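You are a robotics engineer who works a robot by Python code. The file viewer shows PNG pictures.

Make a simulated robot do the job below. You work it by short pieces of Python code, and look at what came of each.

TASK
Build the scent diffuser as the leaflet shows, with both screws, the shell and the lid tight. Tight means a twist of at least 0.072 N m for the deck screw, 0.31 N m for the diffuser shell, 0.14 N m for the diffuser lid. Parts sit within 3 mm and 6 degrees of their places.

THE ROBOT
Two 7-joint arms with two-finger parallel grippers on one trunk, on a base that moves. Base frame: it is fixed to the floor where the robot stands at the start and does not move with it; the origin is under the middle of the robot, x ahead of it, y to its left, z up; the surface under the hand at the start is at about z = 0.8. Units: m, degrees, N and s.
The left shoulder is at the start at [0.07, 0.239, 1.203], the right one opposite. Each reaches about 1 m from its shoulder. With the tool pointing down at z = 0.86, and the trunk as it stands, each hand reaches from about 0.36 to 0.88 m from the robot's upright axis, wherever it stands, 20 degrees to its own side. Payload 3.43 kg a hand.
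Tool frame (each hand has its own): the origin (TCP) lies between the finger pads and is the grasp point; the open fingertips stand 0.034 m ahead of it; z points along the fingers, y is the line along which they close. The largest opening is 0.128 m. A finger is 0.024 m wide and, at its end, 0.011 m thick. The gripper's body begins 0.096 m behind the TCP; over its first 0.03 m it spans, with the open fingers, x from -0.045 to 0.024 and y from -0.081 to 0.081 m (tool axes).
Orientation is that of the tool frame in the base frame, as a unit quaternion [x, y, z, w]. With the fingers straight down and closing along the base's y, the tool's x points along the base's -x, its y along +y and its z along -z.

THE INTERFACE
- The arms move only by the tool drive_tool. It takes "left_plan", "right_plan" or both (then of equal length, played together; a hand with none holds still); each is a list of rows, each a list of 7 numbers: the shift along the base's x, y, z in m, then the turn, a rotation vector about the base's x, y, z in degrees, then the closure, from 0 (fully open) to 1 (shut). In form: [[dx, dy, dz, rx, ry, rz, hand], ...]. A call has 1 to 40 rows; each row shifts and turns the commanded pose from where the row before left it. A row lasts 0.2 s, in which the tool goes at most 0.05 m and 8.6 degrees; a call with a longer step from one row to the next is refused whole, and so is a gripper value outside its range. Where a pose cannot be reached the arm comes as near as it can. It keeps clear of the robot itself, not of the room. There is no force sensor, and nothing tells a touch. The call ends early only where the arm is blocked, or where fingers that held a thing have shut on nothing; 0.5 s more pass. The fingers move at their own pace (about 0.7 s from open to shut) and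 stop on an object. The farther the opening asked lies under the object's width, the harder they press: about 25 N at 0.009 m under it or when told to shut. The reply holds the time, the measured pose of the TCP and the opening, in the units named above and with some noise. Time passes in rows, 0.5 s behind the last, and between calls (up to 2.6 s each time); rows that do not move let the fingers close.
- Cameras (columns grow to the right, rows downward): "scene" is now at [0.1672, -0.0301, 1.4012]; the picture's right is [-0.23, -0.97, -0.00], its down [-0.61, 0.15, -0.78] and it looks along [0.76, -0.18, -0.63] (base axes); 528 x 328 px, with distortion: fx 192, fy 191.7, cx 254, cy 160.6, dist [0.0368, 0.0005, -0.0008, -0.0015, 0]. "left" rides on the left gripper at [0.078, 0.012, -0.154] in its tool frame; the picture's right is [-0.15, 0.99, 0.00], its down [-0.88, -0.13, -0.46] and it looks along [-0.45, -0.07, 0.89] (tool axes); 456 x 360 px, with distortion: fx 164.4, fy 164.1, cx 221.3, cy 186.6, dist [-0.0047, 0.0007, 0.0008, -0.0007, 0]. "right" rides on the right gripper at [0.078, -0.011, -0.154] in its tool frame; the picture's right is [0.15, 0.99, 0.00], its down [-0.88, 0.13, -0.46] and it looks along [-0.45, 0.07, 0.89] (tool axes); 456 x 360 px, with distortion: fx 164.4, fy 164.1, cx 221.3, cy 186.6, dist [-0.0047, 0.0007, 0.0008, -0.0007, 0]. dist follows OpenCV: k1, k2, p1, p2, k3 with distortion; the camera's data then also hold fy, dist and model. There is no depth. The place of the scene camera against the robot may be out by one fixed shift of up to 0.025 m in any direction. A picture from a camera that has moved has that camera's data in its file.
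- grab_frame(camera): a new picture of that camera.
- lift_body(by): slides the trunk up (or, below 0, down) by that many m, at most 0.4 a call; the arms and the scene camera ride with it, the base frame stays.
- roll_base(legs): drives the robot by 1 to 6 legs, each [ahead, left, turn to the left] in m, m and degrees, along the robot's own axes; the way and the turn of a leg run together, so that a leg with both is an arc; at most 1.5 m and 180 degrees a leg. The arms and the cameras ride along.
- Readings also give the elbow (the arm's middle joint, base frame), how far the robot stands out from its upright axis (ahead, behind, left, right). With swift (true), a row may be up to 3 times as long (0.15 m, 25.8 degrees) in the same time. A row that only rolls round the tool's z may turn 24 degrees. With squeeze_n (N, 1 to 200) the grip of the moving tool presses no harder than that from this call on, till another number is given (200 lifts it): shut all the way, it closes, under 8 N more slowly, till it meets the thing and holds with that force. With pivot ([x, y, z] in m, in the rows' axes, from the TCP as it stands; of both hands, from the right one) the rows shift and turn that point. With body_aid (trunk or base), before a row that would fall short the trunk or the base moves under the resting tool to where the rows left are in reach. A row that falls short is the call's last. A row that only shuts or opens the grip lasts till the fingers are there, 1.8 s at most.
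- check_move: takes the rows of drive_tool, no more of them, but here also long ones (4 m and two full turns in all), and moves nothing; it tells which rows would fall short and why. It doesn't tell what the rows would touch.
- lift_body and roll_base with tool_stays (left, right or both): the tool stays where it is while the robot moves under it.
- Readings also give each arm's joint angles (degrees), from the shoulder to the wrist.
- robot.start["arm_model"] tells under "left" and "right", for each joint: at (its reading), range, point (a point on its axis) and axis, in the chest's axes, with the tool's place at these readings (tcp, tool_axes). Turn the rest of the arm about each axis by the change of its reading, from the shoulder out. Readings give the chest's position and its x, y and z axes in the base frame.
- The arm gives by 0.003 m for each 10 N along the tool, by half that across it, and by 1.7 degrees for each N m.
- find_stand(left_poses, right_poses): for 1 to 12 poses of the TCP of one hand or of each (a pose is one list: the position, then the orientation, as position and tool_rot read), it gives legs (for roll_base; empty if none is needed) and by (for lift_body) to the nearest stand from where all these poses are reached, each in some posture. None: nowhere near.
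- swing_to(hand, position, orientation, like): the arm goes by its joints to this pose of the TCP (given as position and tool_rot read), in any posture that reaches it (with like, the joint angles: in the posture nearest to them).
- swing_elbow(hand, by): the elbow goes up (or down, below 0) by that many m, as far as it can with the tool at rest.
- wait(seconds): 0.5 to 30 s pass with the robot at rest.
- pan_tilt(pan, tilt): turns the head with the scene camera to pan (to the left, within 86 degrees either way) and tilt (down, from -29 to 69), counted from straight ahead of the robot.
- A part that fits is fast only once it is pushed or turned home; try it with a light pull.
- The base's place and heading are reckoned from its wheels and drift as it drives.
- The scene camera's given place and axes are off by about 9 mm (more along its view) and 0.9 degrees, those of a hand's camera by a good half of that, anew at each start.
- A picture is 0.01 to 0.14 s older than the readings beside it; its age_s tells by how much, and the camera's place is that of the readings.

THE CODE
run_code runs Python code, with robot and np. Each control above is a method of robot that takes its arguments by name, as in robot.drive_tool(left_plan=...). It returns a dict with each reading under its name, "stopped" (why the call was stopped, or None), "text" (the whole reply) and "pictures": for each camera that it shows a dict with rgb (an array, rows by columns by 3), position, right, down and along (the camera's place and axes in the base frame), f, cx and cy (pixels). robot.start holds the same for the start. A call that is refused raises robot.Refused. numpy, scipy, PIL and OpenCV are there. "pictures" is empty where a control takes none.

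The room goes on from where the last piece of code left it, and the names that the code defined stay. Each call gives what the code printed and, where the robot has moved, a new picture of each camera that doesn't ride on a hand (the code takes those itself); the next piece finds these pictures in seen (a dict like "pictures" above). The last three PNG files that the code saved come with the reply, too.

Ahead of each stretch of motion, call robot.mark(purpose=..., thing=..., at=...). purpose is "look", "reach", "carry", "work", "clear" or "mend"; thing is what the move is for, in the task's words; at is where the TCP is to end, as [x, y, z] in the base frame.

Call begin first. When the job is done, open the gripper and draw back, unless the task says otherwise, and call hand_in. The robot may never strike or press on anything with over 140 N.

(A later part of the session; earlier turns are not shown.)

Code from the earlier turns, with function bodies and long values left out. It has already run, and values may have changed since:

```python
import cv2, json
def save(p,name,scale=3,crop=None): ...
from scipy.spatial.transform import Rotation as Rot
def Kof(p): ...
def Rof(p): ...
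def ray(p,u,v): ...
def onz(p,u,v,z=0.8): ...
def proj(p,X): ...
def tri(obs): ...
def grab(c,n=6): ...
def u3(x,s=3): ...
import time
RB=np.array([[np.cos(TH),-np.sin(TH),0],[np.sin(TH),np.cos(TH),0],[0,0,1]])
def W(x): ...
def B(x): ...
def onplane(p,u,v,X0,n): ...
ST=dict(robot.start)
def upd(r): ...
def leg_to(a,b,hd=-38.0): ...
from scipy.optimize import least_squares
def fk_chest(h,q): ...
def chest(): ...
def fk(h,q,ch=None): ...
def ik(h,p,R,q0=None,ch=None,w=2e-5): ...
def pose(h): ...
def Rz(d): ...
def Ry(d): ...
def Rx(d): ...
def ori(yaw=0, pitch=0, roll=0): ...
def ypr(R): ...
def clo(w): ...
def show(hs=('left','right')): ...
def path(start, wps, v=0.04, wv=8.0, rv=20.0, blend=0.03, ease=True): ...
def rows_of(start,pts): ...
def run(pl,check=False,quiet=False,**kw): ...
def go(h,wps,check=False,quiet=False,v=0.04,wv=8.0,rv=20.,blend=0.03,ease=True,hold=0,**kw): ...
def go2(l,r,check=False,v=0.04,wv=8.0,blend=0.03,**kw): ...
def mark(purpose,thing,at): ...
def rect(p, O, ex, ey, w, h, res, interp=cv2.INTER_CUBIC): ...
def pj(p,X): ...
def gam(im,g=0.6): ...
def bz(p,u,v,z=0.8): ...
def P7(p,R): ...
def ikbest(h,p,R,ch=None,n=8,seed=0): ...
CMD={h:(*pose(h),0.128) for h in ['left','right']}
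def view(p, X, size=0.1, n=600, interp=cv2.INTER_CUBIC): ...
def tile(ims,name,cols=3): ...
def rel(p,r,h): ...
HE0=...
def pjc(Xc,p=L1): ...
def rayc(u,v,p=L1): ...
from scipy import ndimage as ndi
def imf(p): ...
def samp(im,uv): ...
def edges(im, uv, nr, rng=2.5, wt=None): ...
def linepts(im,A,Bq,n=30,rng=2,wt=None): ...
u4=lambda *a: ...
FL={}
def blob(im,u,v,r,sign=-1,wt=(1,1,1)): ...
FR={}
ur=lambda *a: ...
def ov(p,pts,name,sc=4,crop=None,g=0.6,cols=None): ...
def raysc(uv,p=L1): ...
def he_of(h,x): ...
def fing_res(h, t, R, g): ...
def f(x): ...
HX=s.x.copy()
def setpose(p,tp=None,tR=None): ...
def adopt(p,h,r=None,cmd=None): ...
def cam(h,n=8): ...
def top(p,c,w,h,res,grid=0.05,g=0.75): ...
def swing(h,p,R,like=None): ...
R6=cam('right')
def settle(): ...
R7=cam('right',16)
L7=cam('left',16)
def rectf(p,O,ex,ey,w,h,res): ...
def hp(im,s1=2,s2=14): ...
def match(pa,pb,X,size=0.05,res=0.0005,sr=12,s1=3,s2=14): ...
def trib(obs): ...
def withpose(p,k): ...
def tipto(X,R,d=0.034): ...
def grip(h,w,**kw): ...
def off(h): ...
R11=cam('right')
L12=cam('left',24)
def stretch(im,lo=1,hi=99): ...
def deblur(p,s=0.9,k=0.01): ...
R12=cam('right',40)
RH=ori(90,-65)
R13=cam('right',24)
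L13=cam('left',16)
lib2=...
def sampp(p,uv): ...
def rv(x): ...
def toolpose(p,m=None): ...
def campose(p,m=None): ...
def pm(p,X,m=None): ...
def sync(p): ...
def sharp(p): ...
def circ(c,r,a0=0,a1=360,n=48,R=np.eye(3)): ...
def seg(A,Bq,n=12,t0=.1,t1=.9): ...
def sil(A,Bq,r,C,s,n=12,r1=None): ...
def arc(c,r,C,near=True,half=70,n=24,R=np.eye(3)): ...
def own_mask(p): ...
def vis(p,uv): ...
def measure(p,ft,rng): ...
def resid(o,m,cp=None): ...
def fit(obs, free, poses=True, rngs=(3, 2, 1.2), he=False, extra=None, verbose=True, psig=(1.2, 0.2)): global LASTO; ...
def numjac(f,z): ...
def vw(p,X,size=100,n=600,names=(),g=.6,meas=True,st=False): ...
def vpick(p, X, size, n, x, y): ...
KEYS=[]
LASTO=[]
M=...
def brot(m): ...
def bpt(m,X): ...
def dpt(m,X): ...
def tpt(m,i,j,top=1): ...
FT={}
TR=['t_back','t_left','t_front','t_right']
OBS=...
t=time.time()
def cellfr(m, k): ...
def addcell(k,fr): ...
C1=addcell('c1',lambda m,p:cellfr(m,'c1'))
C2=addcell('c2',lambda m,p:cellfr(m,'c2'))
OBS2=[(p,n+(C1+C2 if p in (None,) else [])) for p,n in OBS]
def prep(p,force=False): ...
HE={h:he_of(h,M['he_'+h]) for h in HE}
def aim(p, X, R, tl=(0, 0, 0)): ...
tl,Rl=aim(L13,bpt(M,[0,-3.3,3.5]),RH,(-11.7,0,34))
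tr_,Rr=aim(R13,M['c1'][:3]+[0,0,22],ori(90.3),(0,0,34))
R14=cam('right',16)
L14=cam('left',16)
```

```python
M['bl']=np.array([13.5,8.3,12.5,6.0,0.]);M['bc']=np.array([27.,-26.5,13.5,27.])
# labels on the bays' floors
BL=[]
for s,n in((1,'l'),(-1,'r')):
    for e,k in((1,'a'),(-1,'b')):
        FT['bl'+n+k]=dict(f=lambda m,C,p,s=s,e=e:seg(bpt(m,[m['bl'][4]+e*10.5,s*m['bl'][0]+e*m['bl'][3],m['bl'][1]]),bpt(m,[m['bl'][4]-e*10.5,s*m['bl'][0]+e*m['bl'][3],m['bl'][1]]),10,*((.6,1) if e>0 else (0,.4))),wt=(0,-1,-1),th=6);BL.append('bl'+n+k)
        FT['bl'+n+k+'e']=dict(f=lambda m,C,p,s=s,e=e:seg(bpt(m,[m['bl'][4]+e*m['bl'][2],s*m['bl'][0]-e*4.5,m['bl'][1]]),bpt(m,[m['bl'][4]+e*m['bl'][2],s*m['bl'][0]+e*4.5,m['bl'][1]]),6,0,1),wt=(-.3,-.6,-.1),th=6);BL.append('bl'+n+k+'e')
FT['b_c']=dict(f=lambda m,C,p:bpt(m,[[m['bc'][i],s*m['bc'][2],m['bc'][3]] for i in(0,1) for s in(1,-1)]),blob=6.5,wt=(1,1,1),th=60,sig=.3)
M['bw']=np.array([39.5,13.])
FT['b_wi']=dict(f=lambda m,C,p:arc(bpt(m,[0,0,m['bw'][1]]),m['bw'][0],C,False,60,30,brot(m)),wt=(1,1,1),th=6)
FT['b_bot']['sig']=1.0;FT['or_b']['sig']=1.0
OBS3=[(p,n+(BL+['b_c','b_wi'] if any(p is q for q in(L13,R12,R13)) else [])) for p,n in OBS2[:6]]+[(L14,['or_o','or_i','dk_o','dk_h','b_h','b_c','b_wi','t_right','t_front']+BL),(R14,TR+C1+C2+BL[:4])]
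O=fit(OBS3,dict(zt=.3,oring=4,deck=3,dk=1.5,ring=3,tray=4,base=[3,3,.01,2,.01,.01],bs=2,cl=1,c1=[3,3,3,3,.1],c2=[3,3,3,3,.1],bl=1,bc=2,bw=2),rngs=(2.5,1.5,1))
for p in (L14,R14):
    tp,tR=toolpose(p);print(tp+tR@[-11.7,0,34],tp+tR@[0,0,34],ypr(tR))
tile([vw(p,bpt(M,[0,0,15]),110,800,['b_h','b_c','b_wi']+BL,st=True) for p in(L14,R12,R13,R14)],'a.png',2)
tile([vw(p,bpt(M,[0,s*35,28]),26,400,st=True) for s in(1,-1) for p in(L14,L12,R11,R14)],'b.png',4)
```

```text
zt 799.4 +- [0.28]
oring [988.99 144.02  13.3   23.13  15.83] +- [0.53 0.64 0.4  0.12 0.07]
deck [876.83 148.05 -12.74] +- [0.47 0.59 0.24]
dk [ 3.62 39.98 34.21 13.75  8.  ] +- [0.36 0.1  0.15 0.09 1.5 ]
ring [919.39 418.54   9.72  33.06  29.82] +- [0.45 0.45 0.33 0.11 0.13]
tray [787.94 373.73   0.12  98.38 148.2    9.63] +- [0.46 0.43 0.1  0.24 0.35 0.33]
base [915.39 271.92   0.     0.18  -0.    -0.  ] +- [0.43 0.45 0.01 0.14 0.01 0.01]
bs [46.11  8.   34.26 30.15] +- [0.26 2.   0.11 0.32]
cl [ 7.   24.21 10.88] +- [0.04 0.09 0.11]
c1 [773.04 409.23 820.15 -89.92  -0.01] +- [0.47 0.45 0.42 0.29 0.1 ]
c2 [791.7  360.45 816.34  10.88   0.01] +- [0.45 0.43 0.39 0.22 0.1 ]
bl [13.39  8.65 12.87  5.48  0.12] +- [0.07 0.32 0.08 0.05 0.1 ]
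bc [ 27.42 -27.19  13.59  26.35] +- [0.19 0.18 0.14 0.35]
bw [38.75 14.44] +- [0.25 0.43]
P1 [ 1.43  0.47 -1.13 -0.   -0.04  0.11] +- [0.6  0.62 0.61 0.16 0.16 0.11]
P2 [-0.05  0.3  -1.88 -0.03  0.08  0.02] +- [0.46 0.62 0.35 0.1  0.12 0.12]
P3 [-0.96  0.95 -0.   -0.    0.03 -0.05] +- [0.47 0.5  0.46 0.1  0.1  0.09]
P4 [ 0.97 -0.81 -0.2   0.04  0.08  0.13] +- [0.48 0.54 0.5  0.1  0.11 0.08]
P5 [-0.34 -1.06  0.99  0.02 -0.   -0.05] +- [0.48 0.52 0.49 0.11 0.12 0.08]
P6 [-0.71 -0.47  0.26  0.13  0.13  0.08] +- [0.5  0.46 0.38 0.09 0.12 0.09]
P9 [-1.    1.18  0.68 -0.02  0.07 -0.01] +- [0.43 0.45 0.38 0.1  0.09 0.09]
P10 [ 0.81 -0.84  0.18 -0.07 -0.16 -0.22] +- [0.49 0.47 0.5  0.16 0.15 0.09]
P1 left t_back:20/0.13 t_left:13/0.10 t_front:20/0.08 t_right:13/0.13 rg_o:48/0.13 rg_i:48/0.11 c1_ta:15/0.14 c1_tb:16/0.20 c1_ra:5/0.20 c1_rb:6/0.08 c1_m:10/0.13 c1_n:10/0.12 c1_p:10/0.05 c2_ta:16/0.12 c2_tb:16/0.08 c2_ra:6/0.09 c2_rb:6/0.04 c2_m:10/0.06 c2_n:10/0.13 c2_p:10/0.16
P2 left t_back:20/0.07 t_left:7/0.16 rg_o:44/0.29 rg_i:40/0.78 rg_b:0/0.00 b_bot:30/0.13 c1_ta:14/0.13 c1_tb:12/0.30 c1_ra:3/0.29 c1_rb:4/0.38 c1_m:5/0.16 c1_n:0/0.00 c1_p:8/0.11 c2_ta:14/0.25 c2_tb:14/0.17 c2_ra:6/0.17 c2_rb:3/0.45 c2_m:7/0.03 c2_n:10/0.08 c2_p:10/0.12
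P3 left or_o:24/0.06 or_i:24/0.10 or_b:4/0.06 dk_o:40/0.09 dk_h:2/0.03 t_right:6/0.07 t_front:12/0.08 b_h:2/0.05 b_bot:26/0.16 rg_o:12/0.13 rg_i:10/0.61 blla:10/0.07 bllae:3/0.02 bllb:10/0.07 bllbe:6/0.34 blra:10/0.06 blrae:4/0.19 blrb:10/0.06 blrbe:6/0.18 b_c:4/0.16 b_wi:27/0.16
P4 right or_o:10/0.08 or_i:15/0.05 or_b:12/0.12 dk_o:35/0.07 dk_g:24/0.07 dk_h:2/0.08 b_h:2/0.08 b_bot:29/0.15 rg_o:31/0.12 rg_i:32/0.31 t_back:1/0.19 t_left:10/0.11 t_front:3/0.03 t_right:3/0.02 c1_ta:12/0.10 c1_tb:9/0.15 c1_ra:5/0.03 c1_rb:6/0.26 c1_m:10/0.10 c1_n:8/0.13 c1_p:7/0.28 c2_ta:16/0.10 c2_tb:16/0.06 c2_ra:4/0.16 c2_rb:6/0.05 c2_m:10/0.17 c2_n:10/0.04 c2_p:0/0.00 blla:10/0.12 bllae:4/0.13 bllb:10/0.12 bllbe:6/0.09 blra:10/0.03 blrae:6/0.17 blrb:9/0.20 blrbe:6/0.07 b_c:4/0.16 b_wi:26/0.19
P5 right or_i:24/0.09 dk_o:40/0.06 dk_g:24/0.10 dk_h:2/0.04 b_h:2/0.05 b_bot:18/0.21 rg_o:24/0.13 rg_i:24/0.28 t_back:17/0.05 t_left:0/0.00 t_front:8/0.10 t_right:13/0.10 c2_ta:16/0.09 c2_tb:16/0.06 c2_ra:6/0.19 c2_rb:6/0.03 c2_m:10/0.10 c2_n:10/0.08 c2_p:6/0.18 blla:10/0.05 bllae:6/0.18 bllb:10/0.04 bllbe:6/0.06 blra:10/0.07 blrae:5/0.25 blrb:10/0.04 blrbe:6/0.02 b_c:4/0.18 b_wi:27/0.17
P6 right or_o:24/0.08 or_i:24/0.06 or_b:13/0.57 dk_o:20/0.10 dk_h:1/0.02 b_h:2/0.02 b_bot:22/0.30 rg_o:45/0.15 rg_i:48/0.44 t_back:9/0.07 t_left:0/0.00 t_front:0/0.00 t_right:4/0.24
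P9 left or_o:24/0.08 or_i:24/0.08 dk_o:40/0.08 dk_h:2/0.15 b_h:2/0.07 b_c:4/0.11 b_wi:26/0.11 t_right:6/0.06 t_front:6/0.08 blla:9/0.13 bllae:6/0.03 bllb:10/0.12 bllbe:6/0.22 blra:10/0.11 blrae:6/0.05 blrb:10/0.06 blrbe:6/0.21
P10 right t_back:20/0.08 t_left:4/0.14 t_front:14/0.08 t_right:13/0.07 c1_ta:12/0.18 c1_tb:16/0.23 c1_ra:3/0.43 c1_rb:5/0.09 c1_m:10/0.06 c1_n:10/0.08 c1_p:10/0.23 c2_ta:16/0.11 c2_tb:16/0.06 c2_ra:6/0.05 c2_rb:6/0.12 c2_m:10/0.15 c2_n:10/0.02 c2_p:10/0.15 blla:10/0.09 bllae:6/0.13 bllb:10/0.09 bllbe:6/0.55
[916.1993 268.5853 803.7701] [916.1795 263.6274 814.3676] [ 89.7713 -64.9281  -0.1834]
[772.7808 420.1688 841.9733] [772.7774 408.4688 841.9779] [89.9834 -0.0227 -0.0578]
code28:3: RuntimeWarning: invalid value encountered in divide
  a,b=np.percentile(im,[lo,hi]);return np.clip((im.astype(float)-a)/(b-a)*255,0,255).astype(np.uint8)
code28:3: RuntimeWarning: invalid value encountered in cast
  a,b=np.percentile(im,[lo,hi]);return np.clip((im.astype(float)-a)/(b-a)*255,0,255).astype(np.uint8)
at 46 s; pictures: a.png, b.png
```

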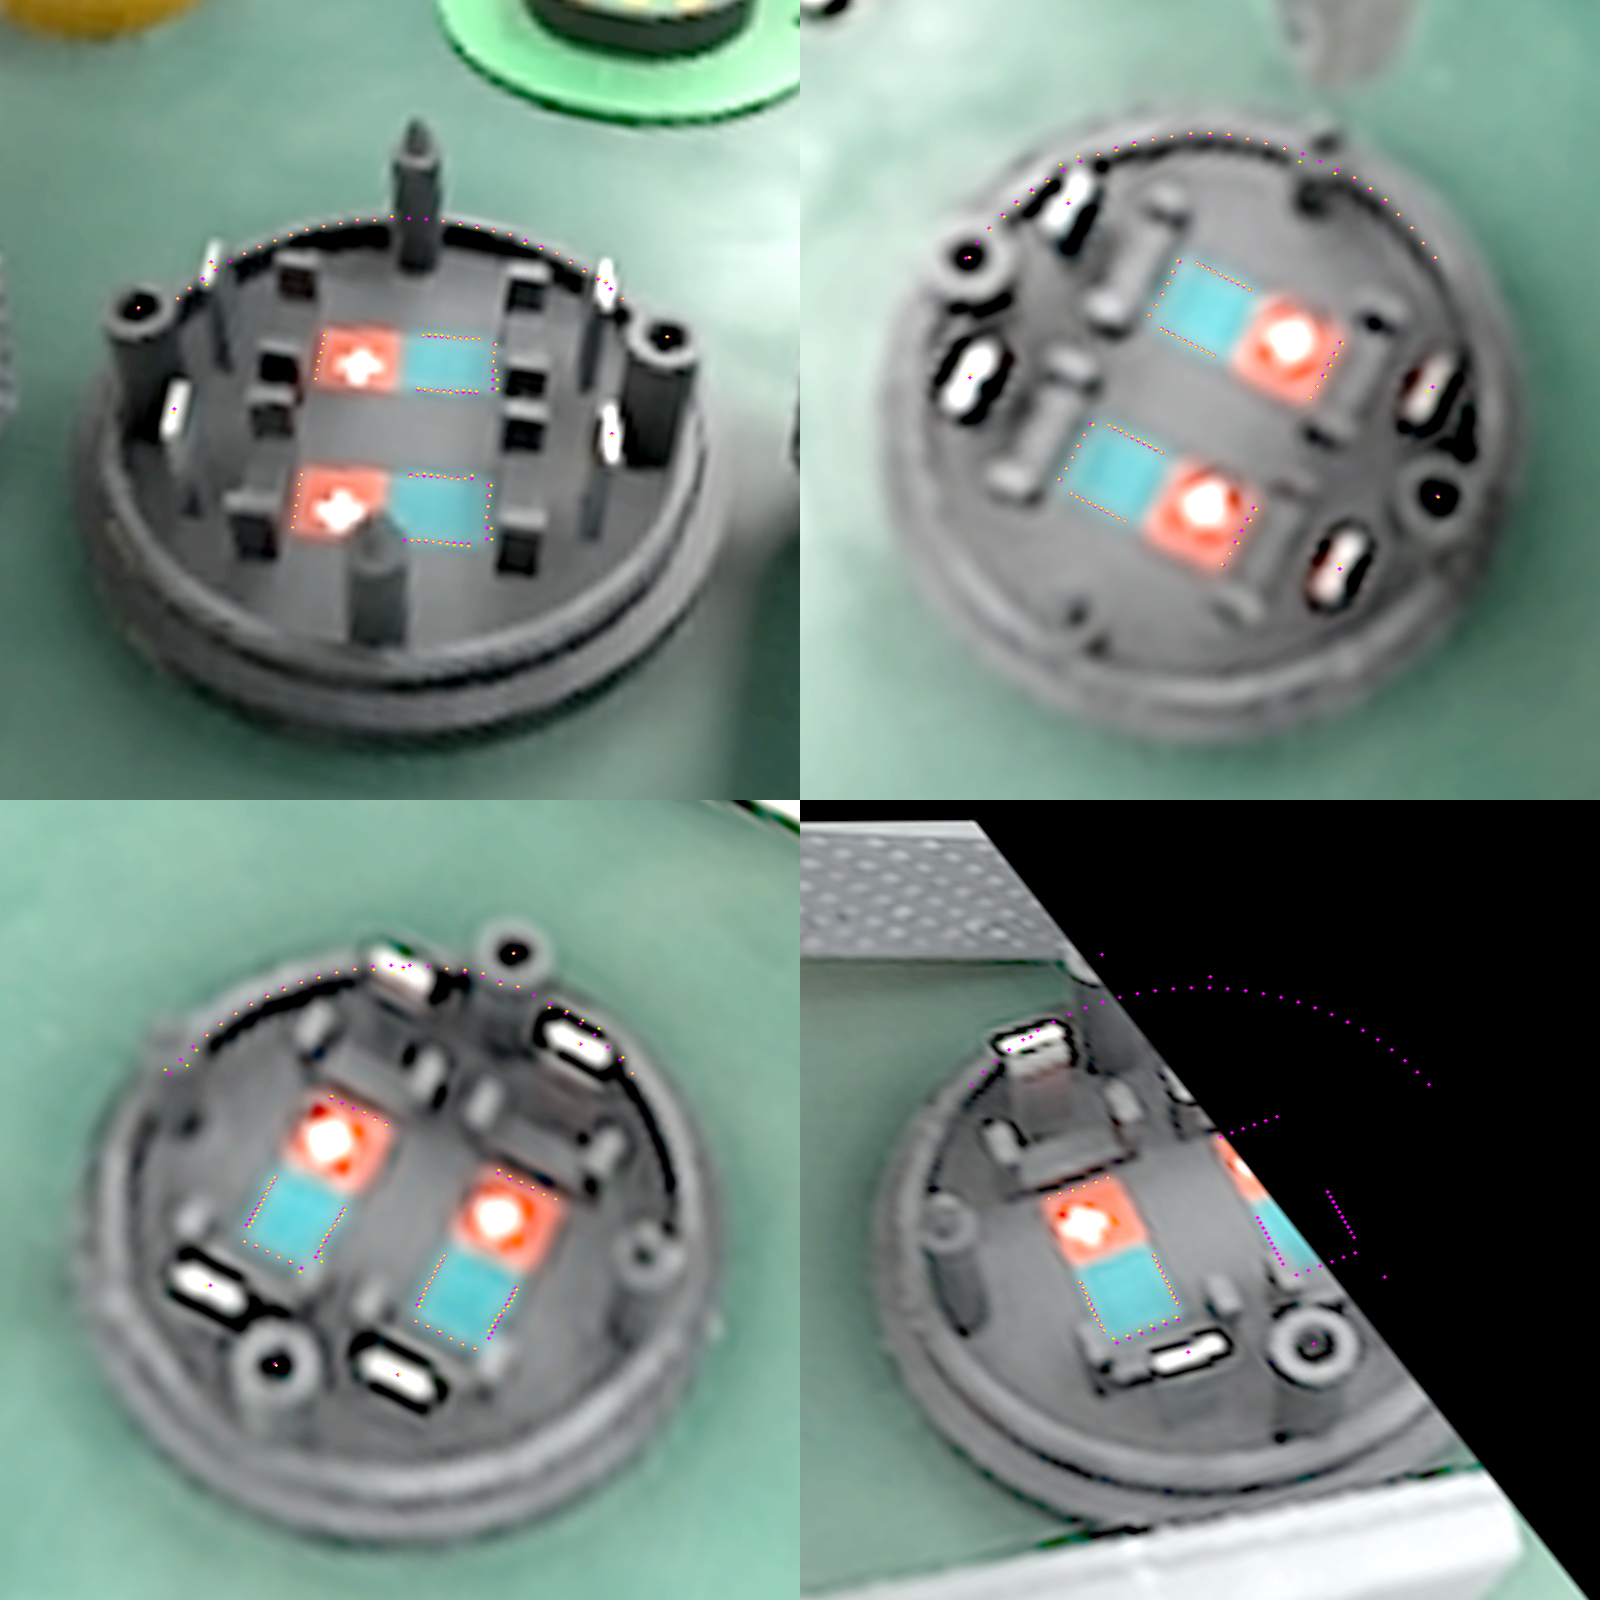

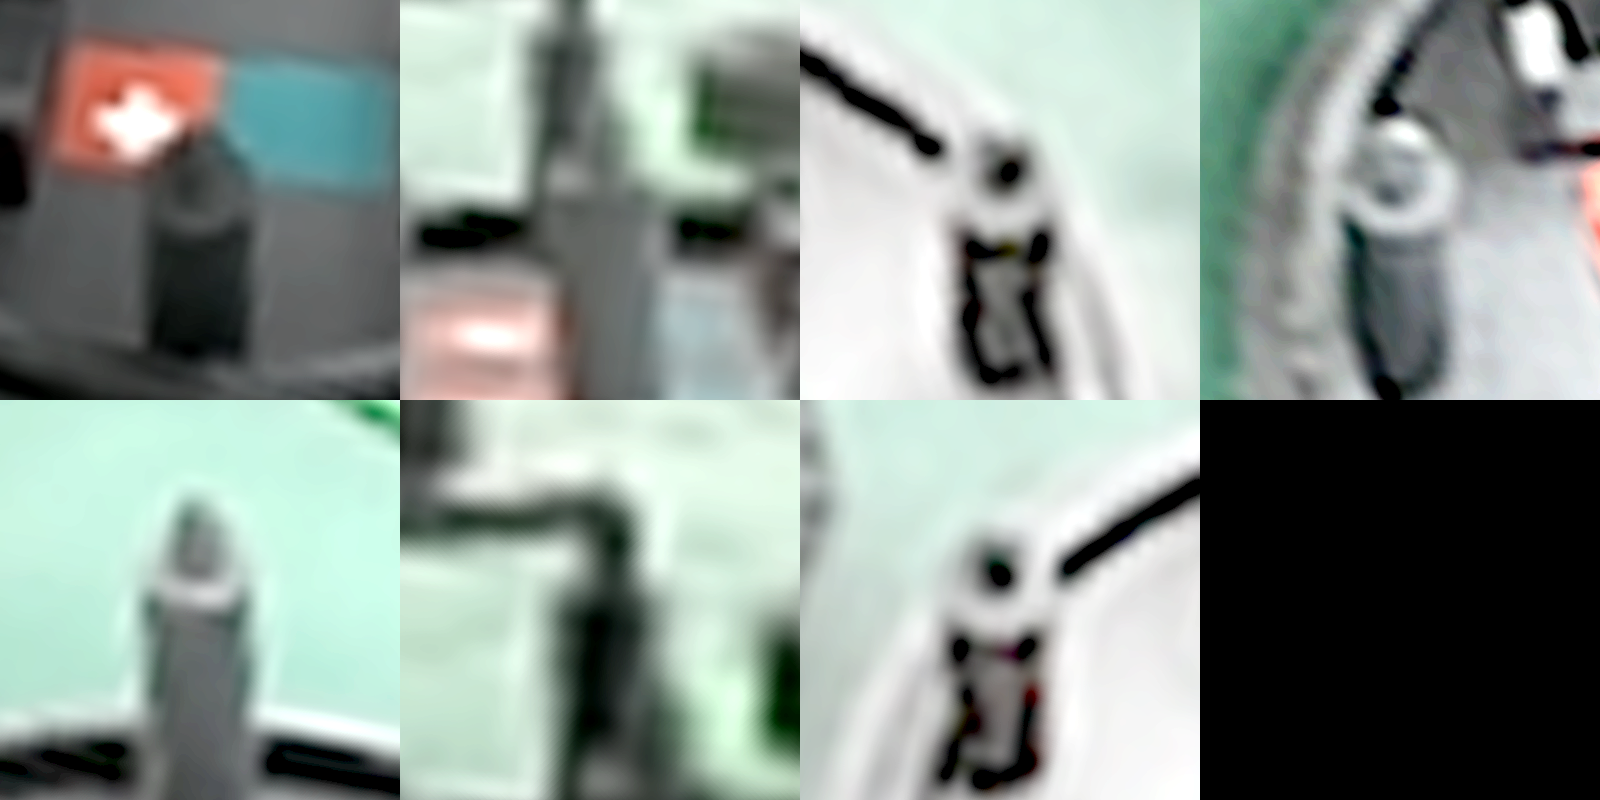

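```python
tl,Rl=aim(L14,bpt(M,[0,-3.3,2.2]),RH,(-11.7,0,34))
tr_,Rr=aim(R14,M['c1'][:3]+[0,-0.7,-4],ori(90.08),(0,0,34))
go2([(tl,Rl,0.10)],[(tr_,Rr,0.024)],v=0.012)
run({'left':[(tl,Rl,0)],'right':[(tr_,Rr,0)]})
R15=cam('right',10);L15=cam('left',10)
mark('carry','cell',bpt(M,[0,-13.5,50])/1000)
tq,Rq=aim(R14,bpt(M,[0,-13.5,37]),ori(180.2),(0,0,34))
go('right',[(tr_+[0,0,0.04],),([0.79,0.33,0.90],ori(115)),([0.87,0.26,0.90],ori(160)),(tq+[0,0,0.015],Rq),(tq,Rq)]);settle()
R16=cam('right',16);L16=cam('left',16)
tile([vw(p,bpt(M,[0,0,20]),120,800,['b_h','b_c']) for p in(L16,R16)],'a.png',2)
```

```text
left t 46.9 p [0.915  0.2941 0.8253] ypr [ 89.83 -64.95  -0.04] w 0.1001 | meas-cmd mm [-0.2  0.9 -0.9] deg [-0.17  0.1   0.01] q [64.1, 47.2, -98.3, 105.2, 139.0, -24.0, 95.1]
right t 46.9 p [0.7732 0.4107 0.8498] ypr [90.05 -0.05  0.15] w 0.0239 | meas-cmd mm [0.  0.  0.6] deg [-0.27  0.14 -0.26] q [78.0, -7.5, -97.7, 105.8, 76.8, -87.5, 24.0]
left t 47.9 p [0.9149 0.294  0.8254] ypr [ 89.86 -65.13  -0.08] w 0.0919 | meas-cmd mm [-0.4  0.7 -0.8] deg [-0.35  0.08  0.08] q [64.1, 47.2, -98.2, 105.2, 139.1, -24.0, 95.1]
right t 47.9 p [0.7731 0.4101 0.8498] ypr [90.21  0.36  0.21] w 0.013 | meas-cmd mm [-0.  -0.6  0.6] deg [ 0.14  0.2  -0.11] q [77.9, -7.2, -97.6, 106.2, 76.6, -87.2, 24.0]
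right t 51.3 p [0.9146 0.263  0.8709] ypr [-179.7    -0.36   -0.  ] w 0.013 | meas-cmd mm [-1.   2.5  1.5] deg [-0.21 -0.38 -0.14] q [85.4, 14.1, -99.1, 105.4, 82.4, -81.4, -88.3]
at 52 s; pictures: scene, a.png
```

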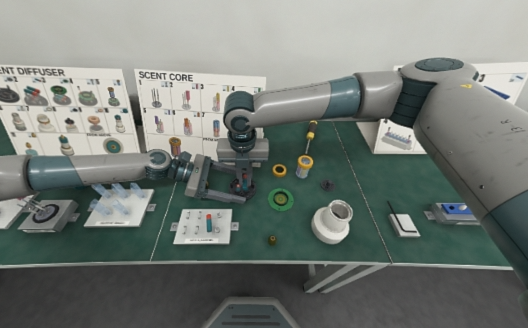

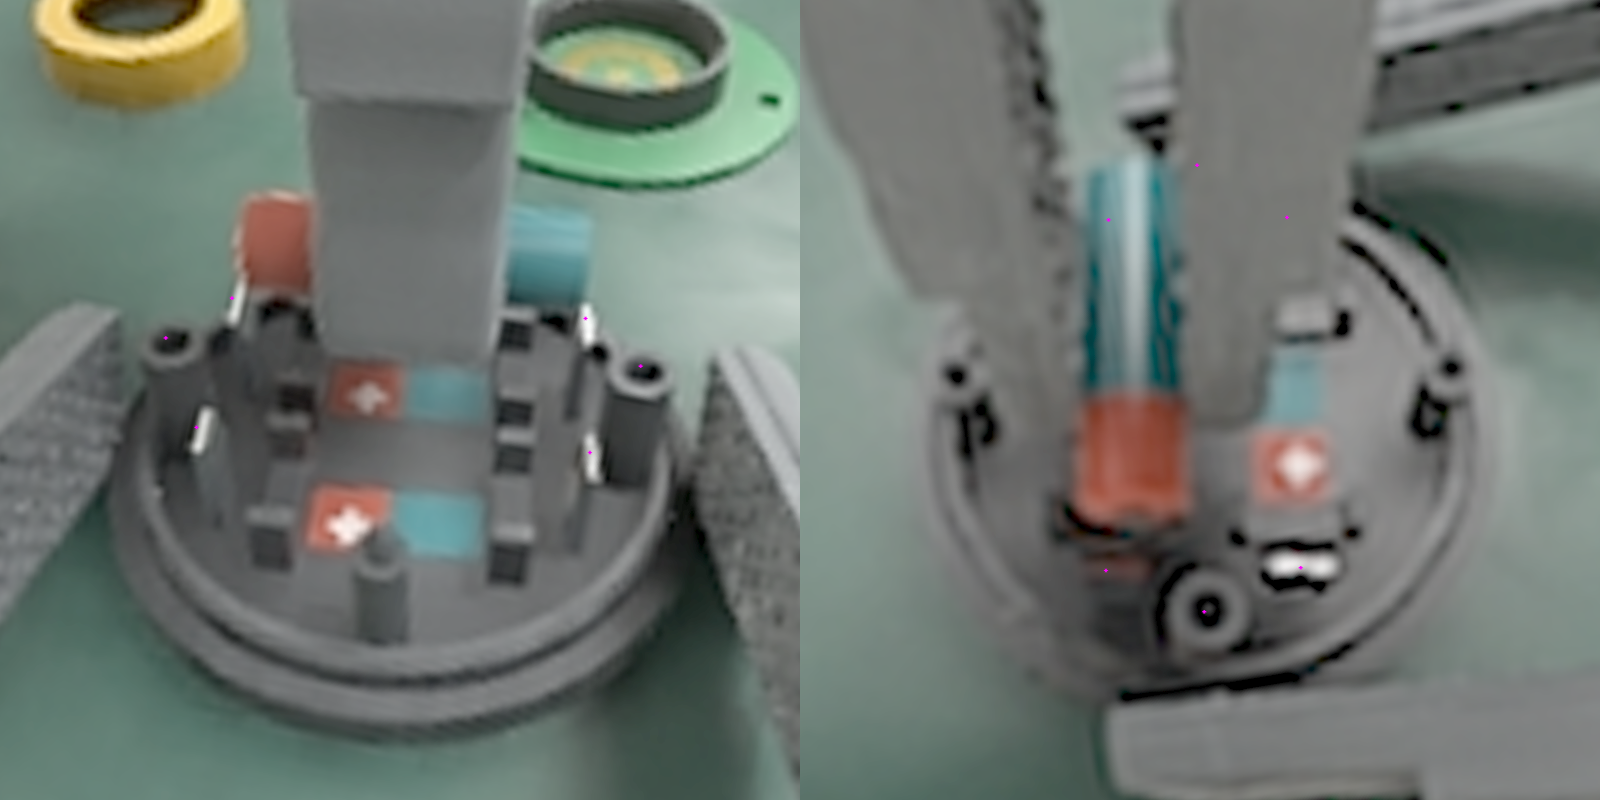

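```python
def fingerhulls(p,w):
    tp,tR=toolpose(p);out=[]
    for s in(-1,1):
        for zs,ths in [((34,-7),(11,11)),((-7,-96),(17,20))]:
            out.append(tp+np.array([[x,s*(w*500+k*th),z] for x in(-12.3,12.3) for k in(0,1) for z,th in zip(zs,ths)])@tR.T)
    return out
def addmask(p,X,d=3):
    m=np.zeros((360,456),np.uint8);cv2.fillConvexPoly(m,cv2.convexHull(np.clip(np.round(pm(p,X)),-3000,3000).astype(np.int32)),1);p['mask']=own_mask(p)|cv2.dilate(m,np.ones((d,d),np.uint8))
def cylhull(A,Bq,r):
    A=np.array(A,float);Bq=np.array(Bq,float);d=(Bq-A)/np.linalg.norm(Bq-A);u=np.cross(d,[.3,.5,.81]);u/=np.linalg.norm(u);R=np.c_[u,np.cross(d,u),d]
    return np.r_[circ(A,r,n=24,R=R)[0],circ(Bq,r,n=24,R=R)[0]]
def pair(L,R):
    prep(L);prep(R)
    for p in(L,R): p['L']=L;p['R']=R;p.pop('mask',None)
    for X in fingerhulls(R,R['w']): addmask(L,X)
    for X in fingerhulls(L,L['w']): addmask(R,X)
    return L,R
def look(n=14,wait=True):
    if wait: settle()
    return pair(cam('left',max(6,n-4)),cam('right',n))
def chfr(m,p):
    tp,tR=toolpose(p['R'],m);c=m['ch'];return tp+tR@c[:3],tR@Rz(c[3])@Ry(c[4])
M['ch']=np.array([-0.7,0,30,0,0]);CH=addcell('ch',chfr)
def xkeep(p,lo,hi):
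    return lambda X,uv:(((X-chfr(M,p)[0])@chfr(M,p)[1][:,0])>lo)&(((X-chfr(M,p)[0])@chfr(M,p)[1][:,0])<hi)
pair(L16,R16)
def cellobs(L,R):
    pair(L,R);c,Rc=chfr(M,R)
    for p in(L,R): addmask(p,cylhull(c-Rc[:,0]*24.5,c+Rc[:,0]*25,7),1)
    far='a' if pm(L,FT['ch_ta']['f'](M,campose(L)[0],L)[0])[:,1].mean()<pm(L,FT['ch_tb']['f'](M,campose(L)[0],L)[0])[:,1].mean() else 'b'
    near='b' if far=='a' else 'a'
    return [(L,['or_o','or_i','dk_o','b_h','b_c']+BL+[dict(FT['ch_r'+far],name='ch_r'+far,wt=(0,1,.5)),dict(FT['ch_t'+far],name='ch_t'+far,wt=(1,0,-.3),keep=xkeep(L,-30,-16)),dict(FT['ch_n'],name='ch_n',wt=(1,.3,0))]),
            (R,['or_o','or_i','dk_o','dk_g','b_h','b_c']+BL+[dict(FT[k],name=k,wt=(1,0,0)) for k in('ch_ra','ch_rb','ch_m')])]
ob=cellobs(L16,R16)
fit(ob,dict(base=[2,2,.3,1,.3,.3],ch=[1,.15,1,.2,1]),rngs=(2.5,1.5,1))
def inbase(X,R=None):
    o=brot(M).T@(X-bpt(M,[0,0,0]));return o if R is None else (o,Rot.from_matrix(brot(M).T@R).as_euler('ZYX',degrees=True))
print(inbase(*chfr(M,R16)));tp,tR=toolpose(R16);print(inbase(tp+tR[:,2]*34,tR))
tile([vw(p,bpt(M,[0,-5,30]),85,850,['b_h','b_c']+BL+CH) for p in(L16,R16)],'a.png',2)
```

```text
base [915.51 272.03   0.07   0.02  -0.04   0.17] +- [0.3  0.27 0.25 0.29 0.24 0.24]
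ch [-0.42 -0.01 30.07 -0.01 -0.07] +- [0.28 0.12 0.53 0.19 0.77]
P11 [ 0.78  0.42  1.3  -0.02  0.06  0.11] +- [0.33 0.31 0.36 0.12 0.1  0.11]
P12 [ 0.5  -0.49 -0.55 -0.09  0.07  0.13] +- [0.31 0.25 0.4  0.15 0.14 0.09]
P11 left or_o:24/0.06 or_i:24/0.09 dk_o:24/0.08 b_h:2/0.01 b_c:4/0.10 blla:9/0.10 bllae:6/0.14 bllb:10/0.09 bllbe:6/0.23 blra:10/0.11 blrae:0/0.00 blrb:8/0.29 blrbe:6/0.30 ch_ra:5/0.13 ch_ta:2/0.35 ch_n:8/0.17
P12 right or_o:24/0.06 or_i:24/0.06 dk_o:40/0.09 dk_g:24/0.21 b_h:1/0.06 b_c:1/0.25 blla:9/0.75 bllae:4/0.21 bllb:0/0.00 bllbe:2/0.13 blra:0/0.00 blrae:0/0.00 blrb:0/0.00 blrbe:0/0.00 ch_ra:6/0.11 ch_rb:5/0.39 ch_m:0/0.00
(array([-0.7209, -9.8376, 40.9102]), array([  0.2971,  -0.2829, 179.9129]))
(array([-0.2804, -9.8493, 36.9786]), array([  0.2903,  -0.3503, 179.9129]))
at 52 s; pictures: a.png
```

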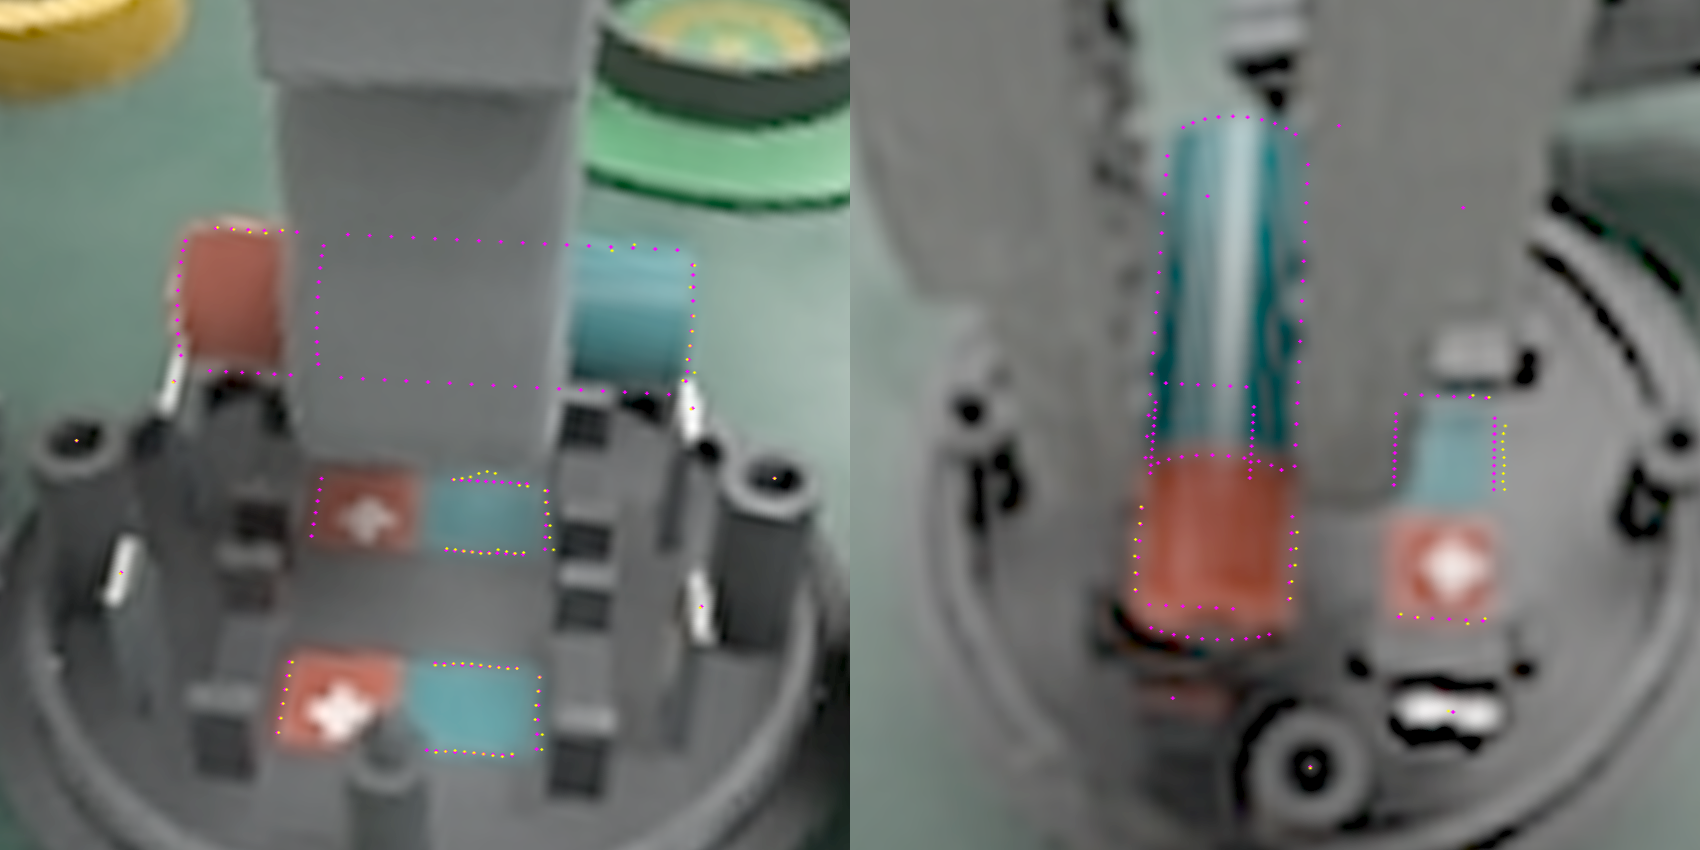

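```python
def rel(h,d,rot=None,w=None,**kw):
    p,R,w0=CMD[h];kw.setdefault('v',0.01)
    return go(h,[(p+np.array(d,float)/1000,R if rot is None else rv(rot)@R,w)],**kw)
def carry_corr(new,old):
    for a,b in zip(new,old): M[a['key']]=M[b['key']].copy()
def cellcheck(show_=True,fitch=True,rngs=(2.5,1.5,1),sig=[.4,.1,.4,.1,.5]):
    global Lc,Rc_
    L,R=look();carry_corr((L,R),(Lc,Rc_));Lc,Rc_=L,R
    fr=dict(base=[2,2,.3,1,.3,.3])
    if fitch: fr['ch']=sig
    fit(cellobs(L,R),fr,rngs=rngs,verbose=False)
    tp,tR=toolpose(R);print('base',M['base'],'ch',M['ch'],'\ncell',inbase(*chfr(M,R)),'tip',inbase(tp+tR[:,2]*34),'corr',M[L['key']][:3],M[R['key']][:3])
    if show_: tile([vw(p,bpt(M,[0,0,25]),85,800,['b_h','b_c']+BL+CH) for p in(L,R)],'a.png',2)
    return inbase(chfr(M,R)[0])
Lc,Rc_=L16,R16
rel('right',[0,-3.7,-5.2],rot=[0,0.3,-0.2]);c=cellcheck()
```

```text
right t 52.4 p [0.9159 0.259  0.8649] ypr [-179.81    0.36    0.  ] w 0.013 | meas-cmd mm [0.4 2.1 0.7] deg [-0.22  0.05 -0.05] q [85.0, 14.5, -99.2, 105.1, 82.6, -81.2, -89.0]
base [915.5946 271.9516   0.0753  -0.1764  -0.0336   0.3292] ch [-0.2134 -0.0265 30.1399 -0.0151 -0.2126] 
cell (array([ -0.5225, -13.8706,  35.8635]), array([  0.4665,   0.3108, 179.8477])) tip [ -0.3154 -13.9057  32.0031] corr [0.9482 0.3285 1.3068] [-0.0345 -0.9155  0.7851]
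at 53 s; pictures: scene, a.png
```

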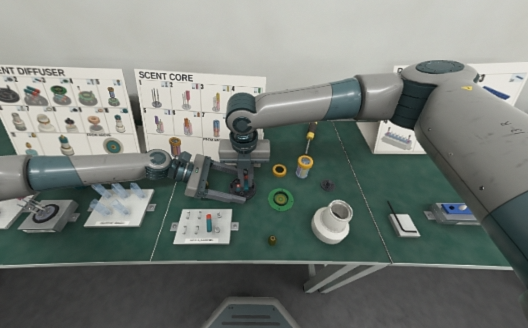

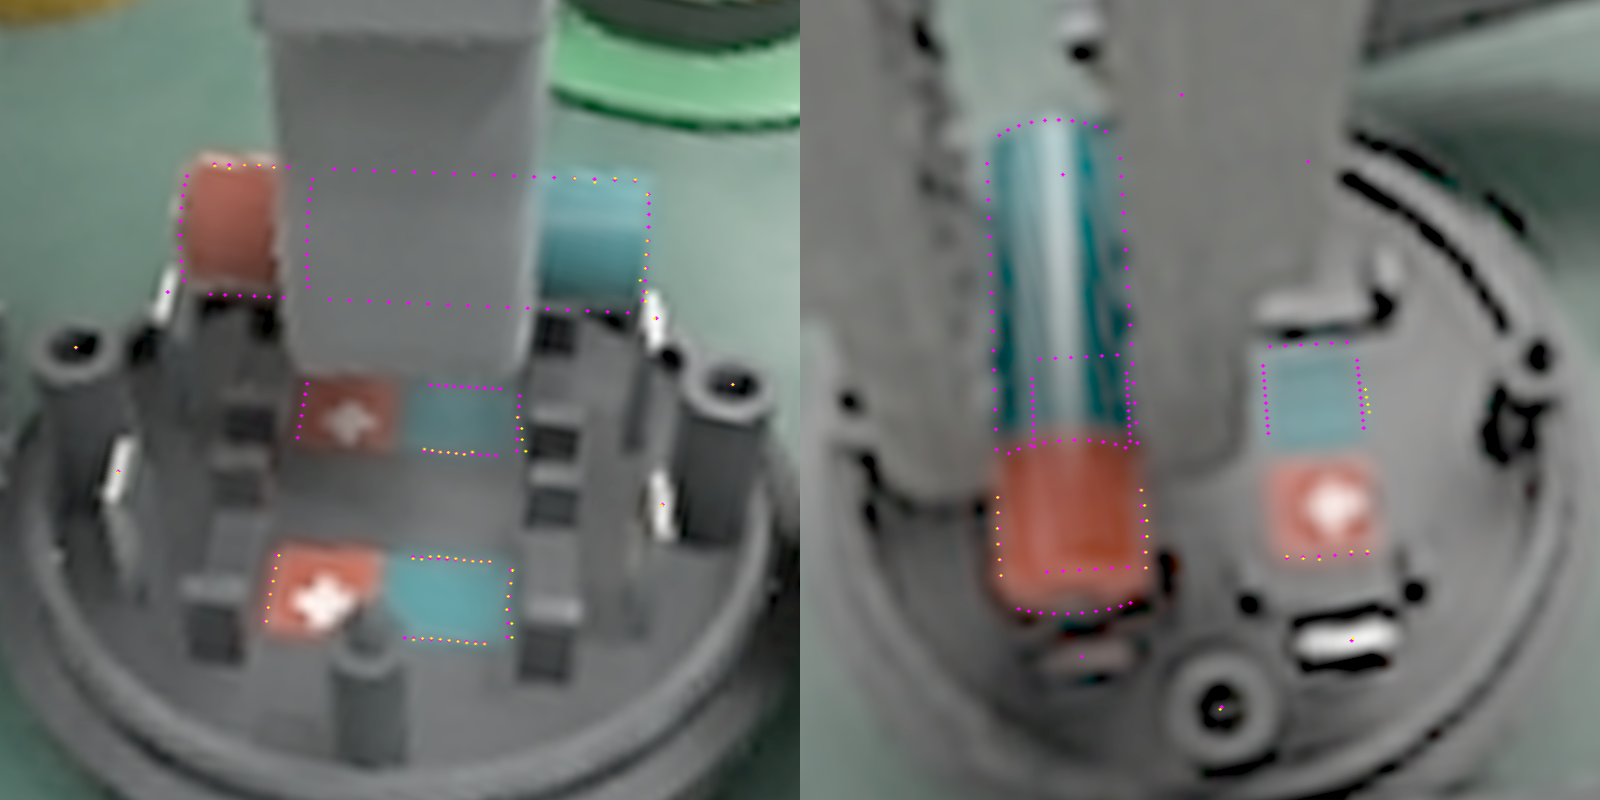

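```python
mark('work','cell',bpt(M,[0,-13.5,49])/1000)
rel('right',[-0.1,0.3,-10.5],v=0.004);c=cellcheck()
```

```text
right t 53.9 p [0.9149 0.2579 0.8641] ypr [-179.92    0.36    0.37] w 0.013 | meas-cmd mm [-0.6  0.8 10.4] deg [-0.58  0.05 -0.16] q [84.7, 14.5, -99.3, 104.7, 82.6, -81.3, -89.3]
base [915.4472 272.2971   0.1783  -0.084   -0.0055   0.3707] ch [-0.3219 -0.0424 30.2155 -0.017  -0.181 ] 
cell (array([ -0.8165, -15.0643,  34.0189]), array([  0.3392,   0.2034, 179.6453])) tip [ -0.4957 -15.1284  30.2347] corr [0.9908 0.3176 1.3426] [ 0.6291 -0.6856 -0.3861]
at 54 s; pictures: scene, a.png
```

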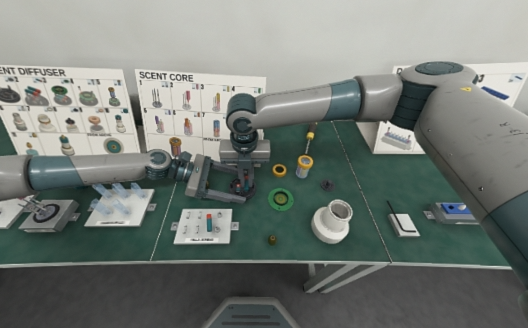

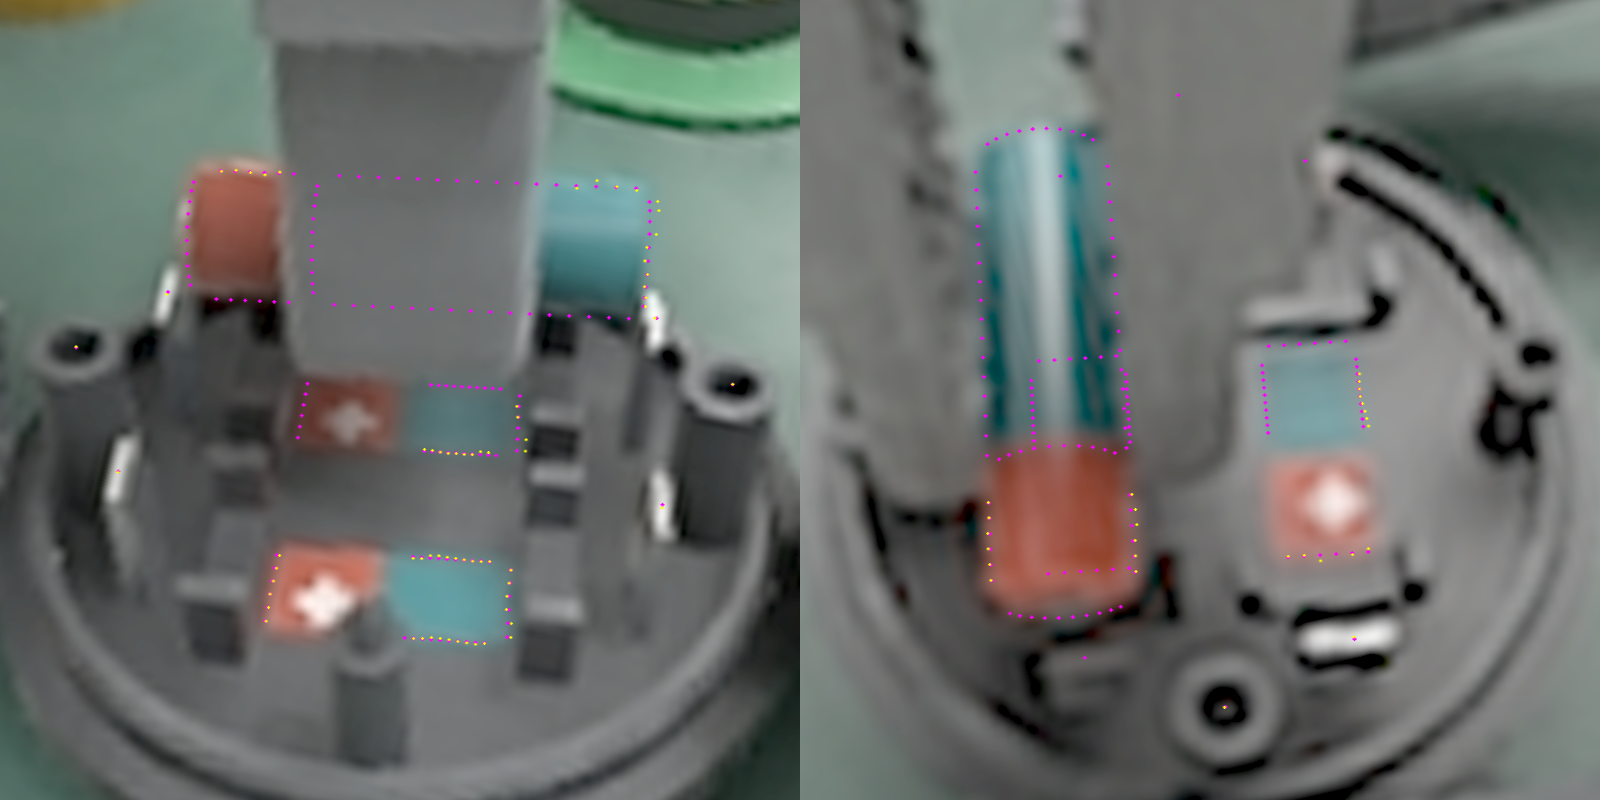

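```python
mark('mend','cell',bpt(M,[0,-12.5,66])/1000)
p,R,w=CMD['right']
go('right',[(p+[0,0,0.0103],),(p+[0,0.0013,0.0105],)],v=0.006,blend=0);c=cellcheck()
print(vpick(L14,bpt(M,[0,-35,28]),26,400,146,230))
for x in (146,250):
    print(inbase(B(onplane(sync(L14),*vpick(L14,bpt(M,[0,-35,28]),26,400,x,230),W(bpt(M,[0,-35,28])/1000),W([0,1,0])))*1000))
tp,tR=toolpose(L14)
save(gam(rect(sharp(R14),(tp+tR@[12,62,10])/1000,tR[:,2],-tR[:,1],0.07,0.03,0.00005)),'b.png',1)
```

```text
right t 55.6 p [0.9169 0.257  0.8654] ypr [-179.81    0.4    -0.11] w 0.013 | meas-cmd mm [ 1.4 -1.5  1.2] deg [-0.11  0.09 -0.05] q [84.8, 14.8, -99.0, 105.1, 82.6, -81.2, -89.3]
base [915.3817 271.6739   0.0668   0.0102  -0.1101   0.3278] ch [-0.3353 -0.0414 30.2323 -0.0154 -0.1989] 
cell (array([  0.1662, -14.2132,  35.7955]), array([   0.258 ,    0.3743, -179.7935])) tip [  0.4901 -14.2397  32.0267] corr [0.7575 0.263  1.4011] [-0.4694  0.2668 -0.0856]
[217.0453 148.3789]
[  3.5641 -34.9955  25.3374]
[ -3.2637 -34.9949  25.6384]
at 56 s; pictures: scene, a.png, b.png
```

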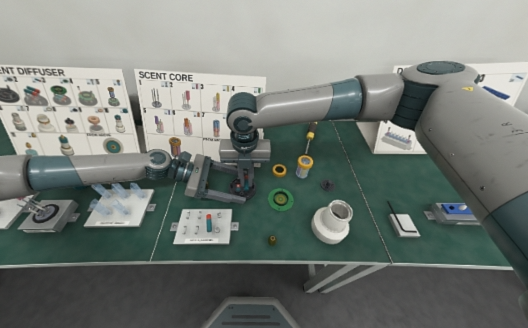

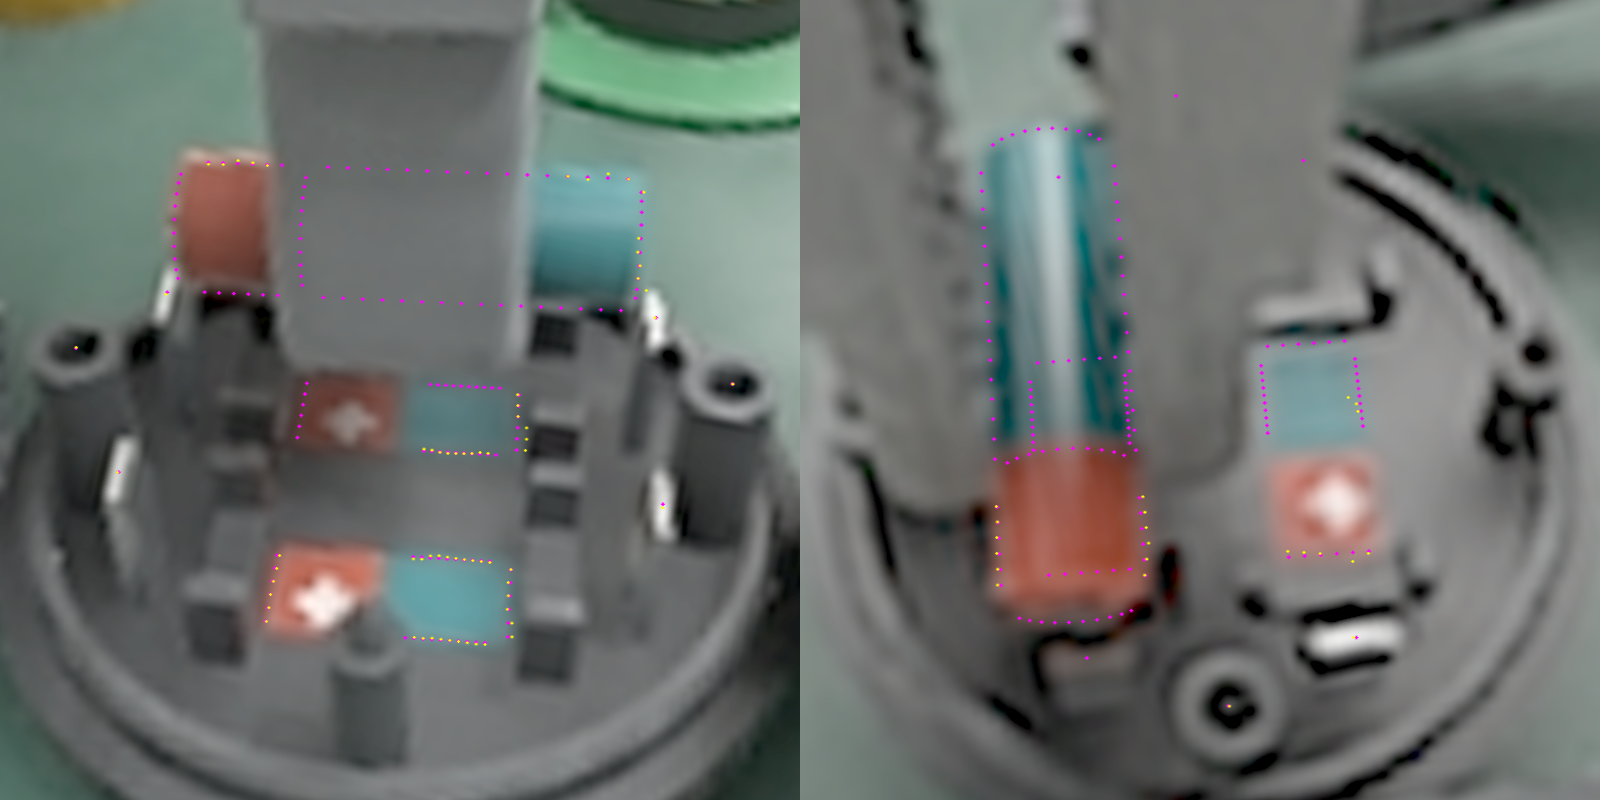

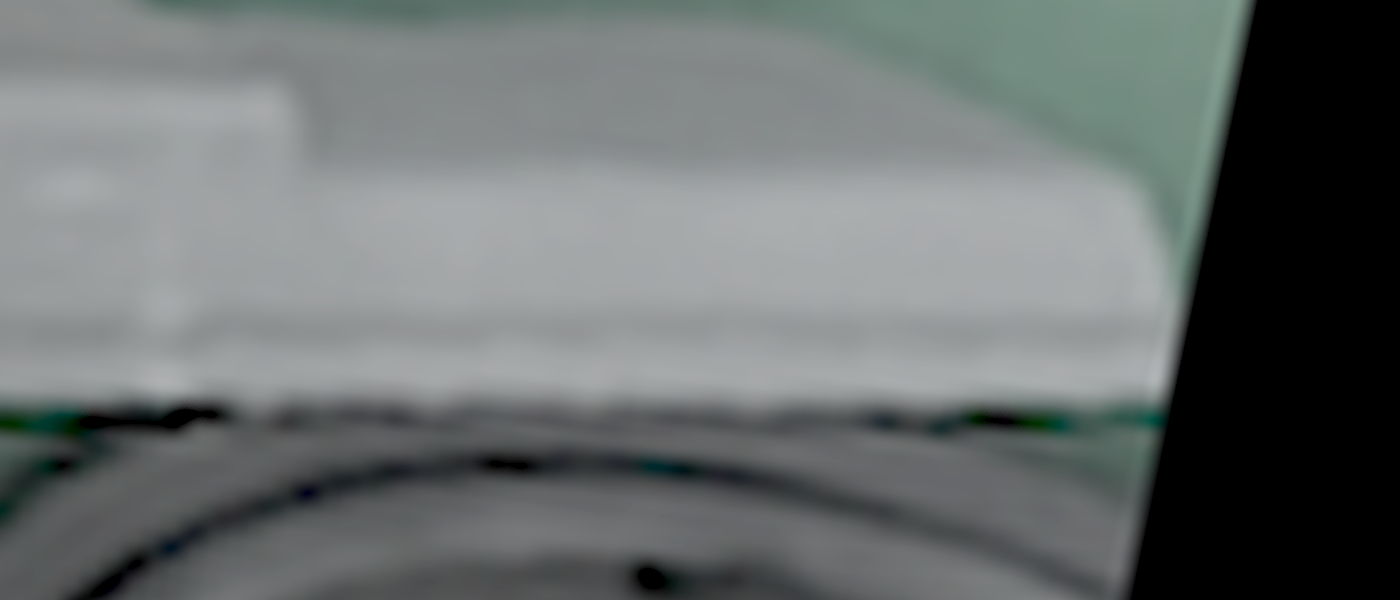

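```python
rel('right',[-0.4,1.6,0]);c=cellcheck(False)
if c[1]>-13.3:
    rel('right',[0,0,-5],v=0.004);c=cellcheck()
```

```text
right t 56.7 p [0.9162 0.2601 0.8658] ypr [-179.81    0.55   -0.18] w 0.013 | meas-cmd mm [1.2 0.  1.6] deg [-0.04  0.23 -0.05] q [84.8, 14.5, -99.0, 104.9, 82.7, -81.2, -89.2]
base [915.4488 271.8863   0.1093  -0.1396  -0.1374   0.353 ] ch [-0.3969 -0.0342 30.2546 -0.0115 -0.2073] 
cell (array([  0.0485, -12.5366,  35.6674]), array([   0.409 ,    0.3921, -179.8007])) tip [  0.4335 -12.5552  31.9206] corr [0.8584 0.3873 1.2976] [ 0.2417 -0.8096 -0.2465]
right t 58.0 p [0.9157 0.2585 0.8574] ypr [-179.81    0.55   -0.18] w 0.013 | meas-cmd mm [ 0.7 -1.6 -1.8] deg [-0.04  0.23 -0.05] q [84.2, 14.5, -99.3, 104.7, 82.0, -80.8, -89.2]
base [915.555  271.8175   0.1233  -0.1646  -0.1462   0.3193] ch [-0.9259 -0.0313 30.2283 -0.0126 -0.2216] 
cell (array([ -0.921 , -12.8754,  28.4485]), array([   0.4288,    0.5224, -179.8051])) tip [ -0.0148 -12.8874  24.6719] corr [0.982  0.2601 1.2727] [0.107  0.6098 0.8241]
at 59 s; pictures: scene, a.png
```

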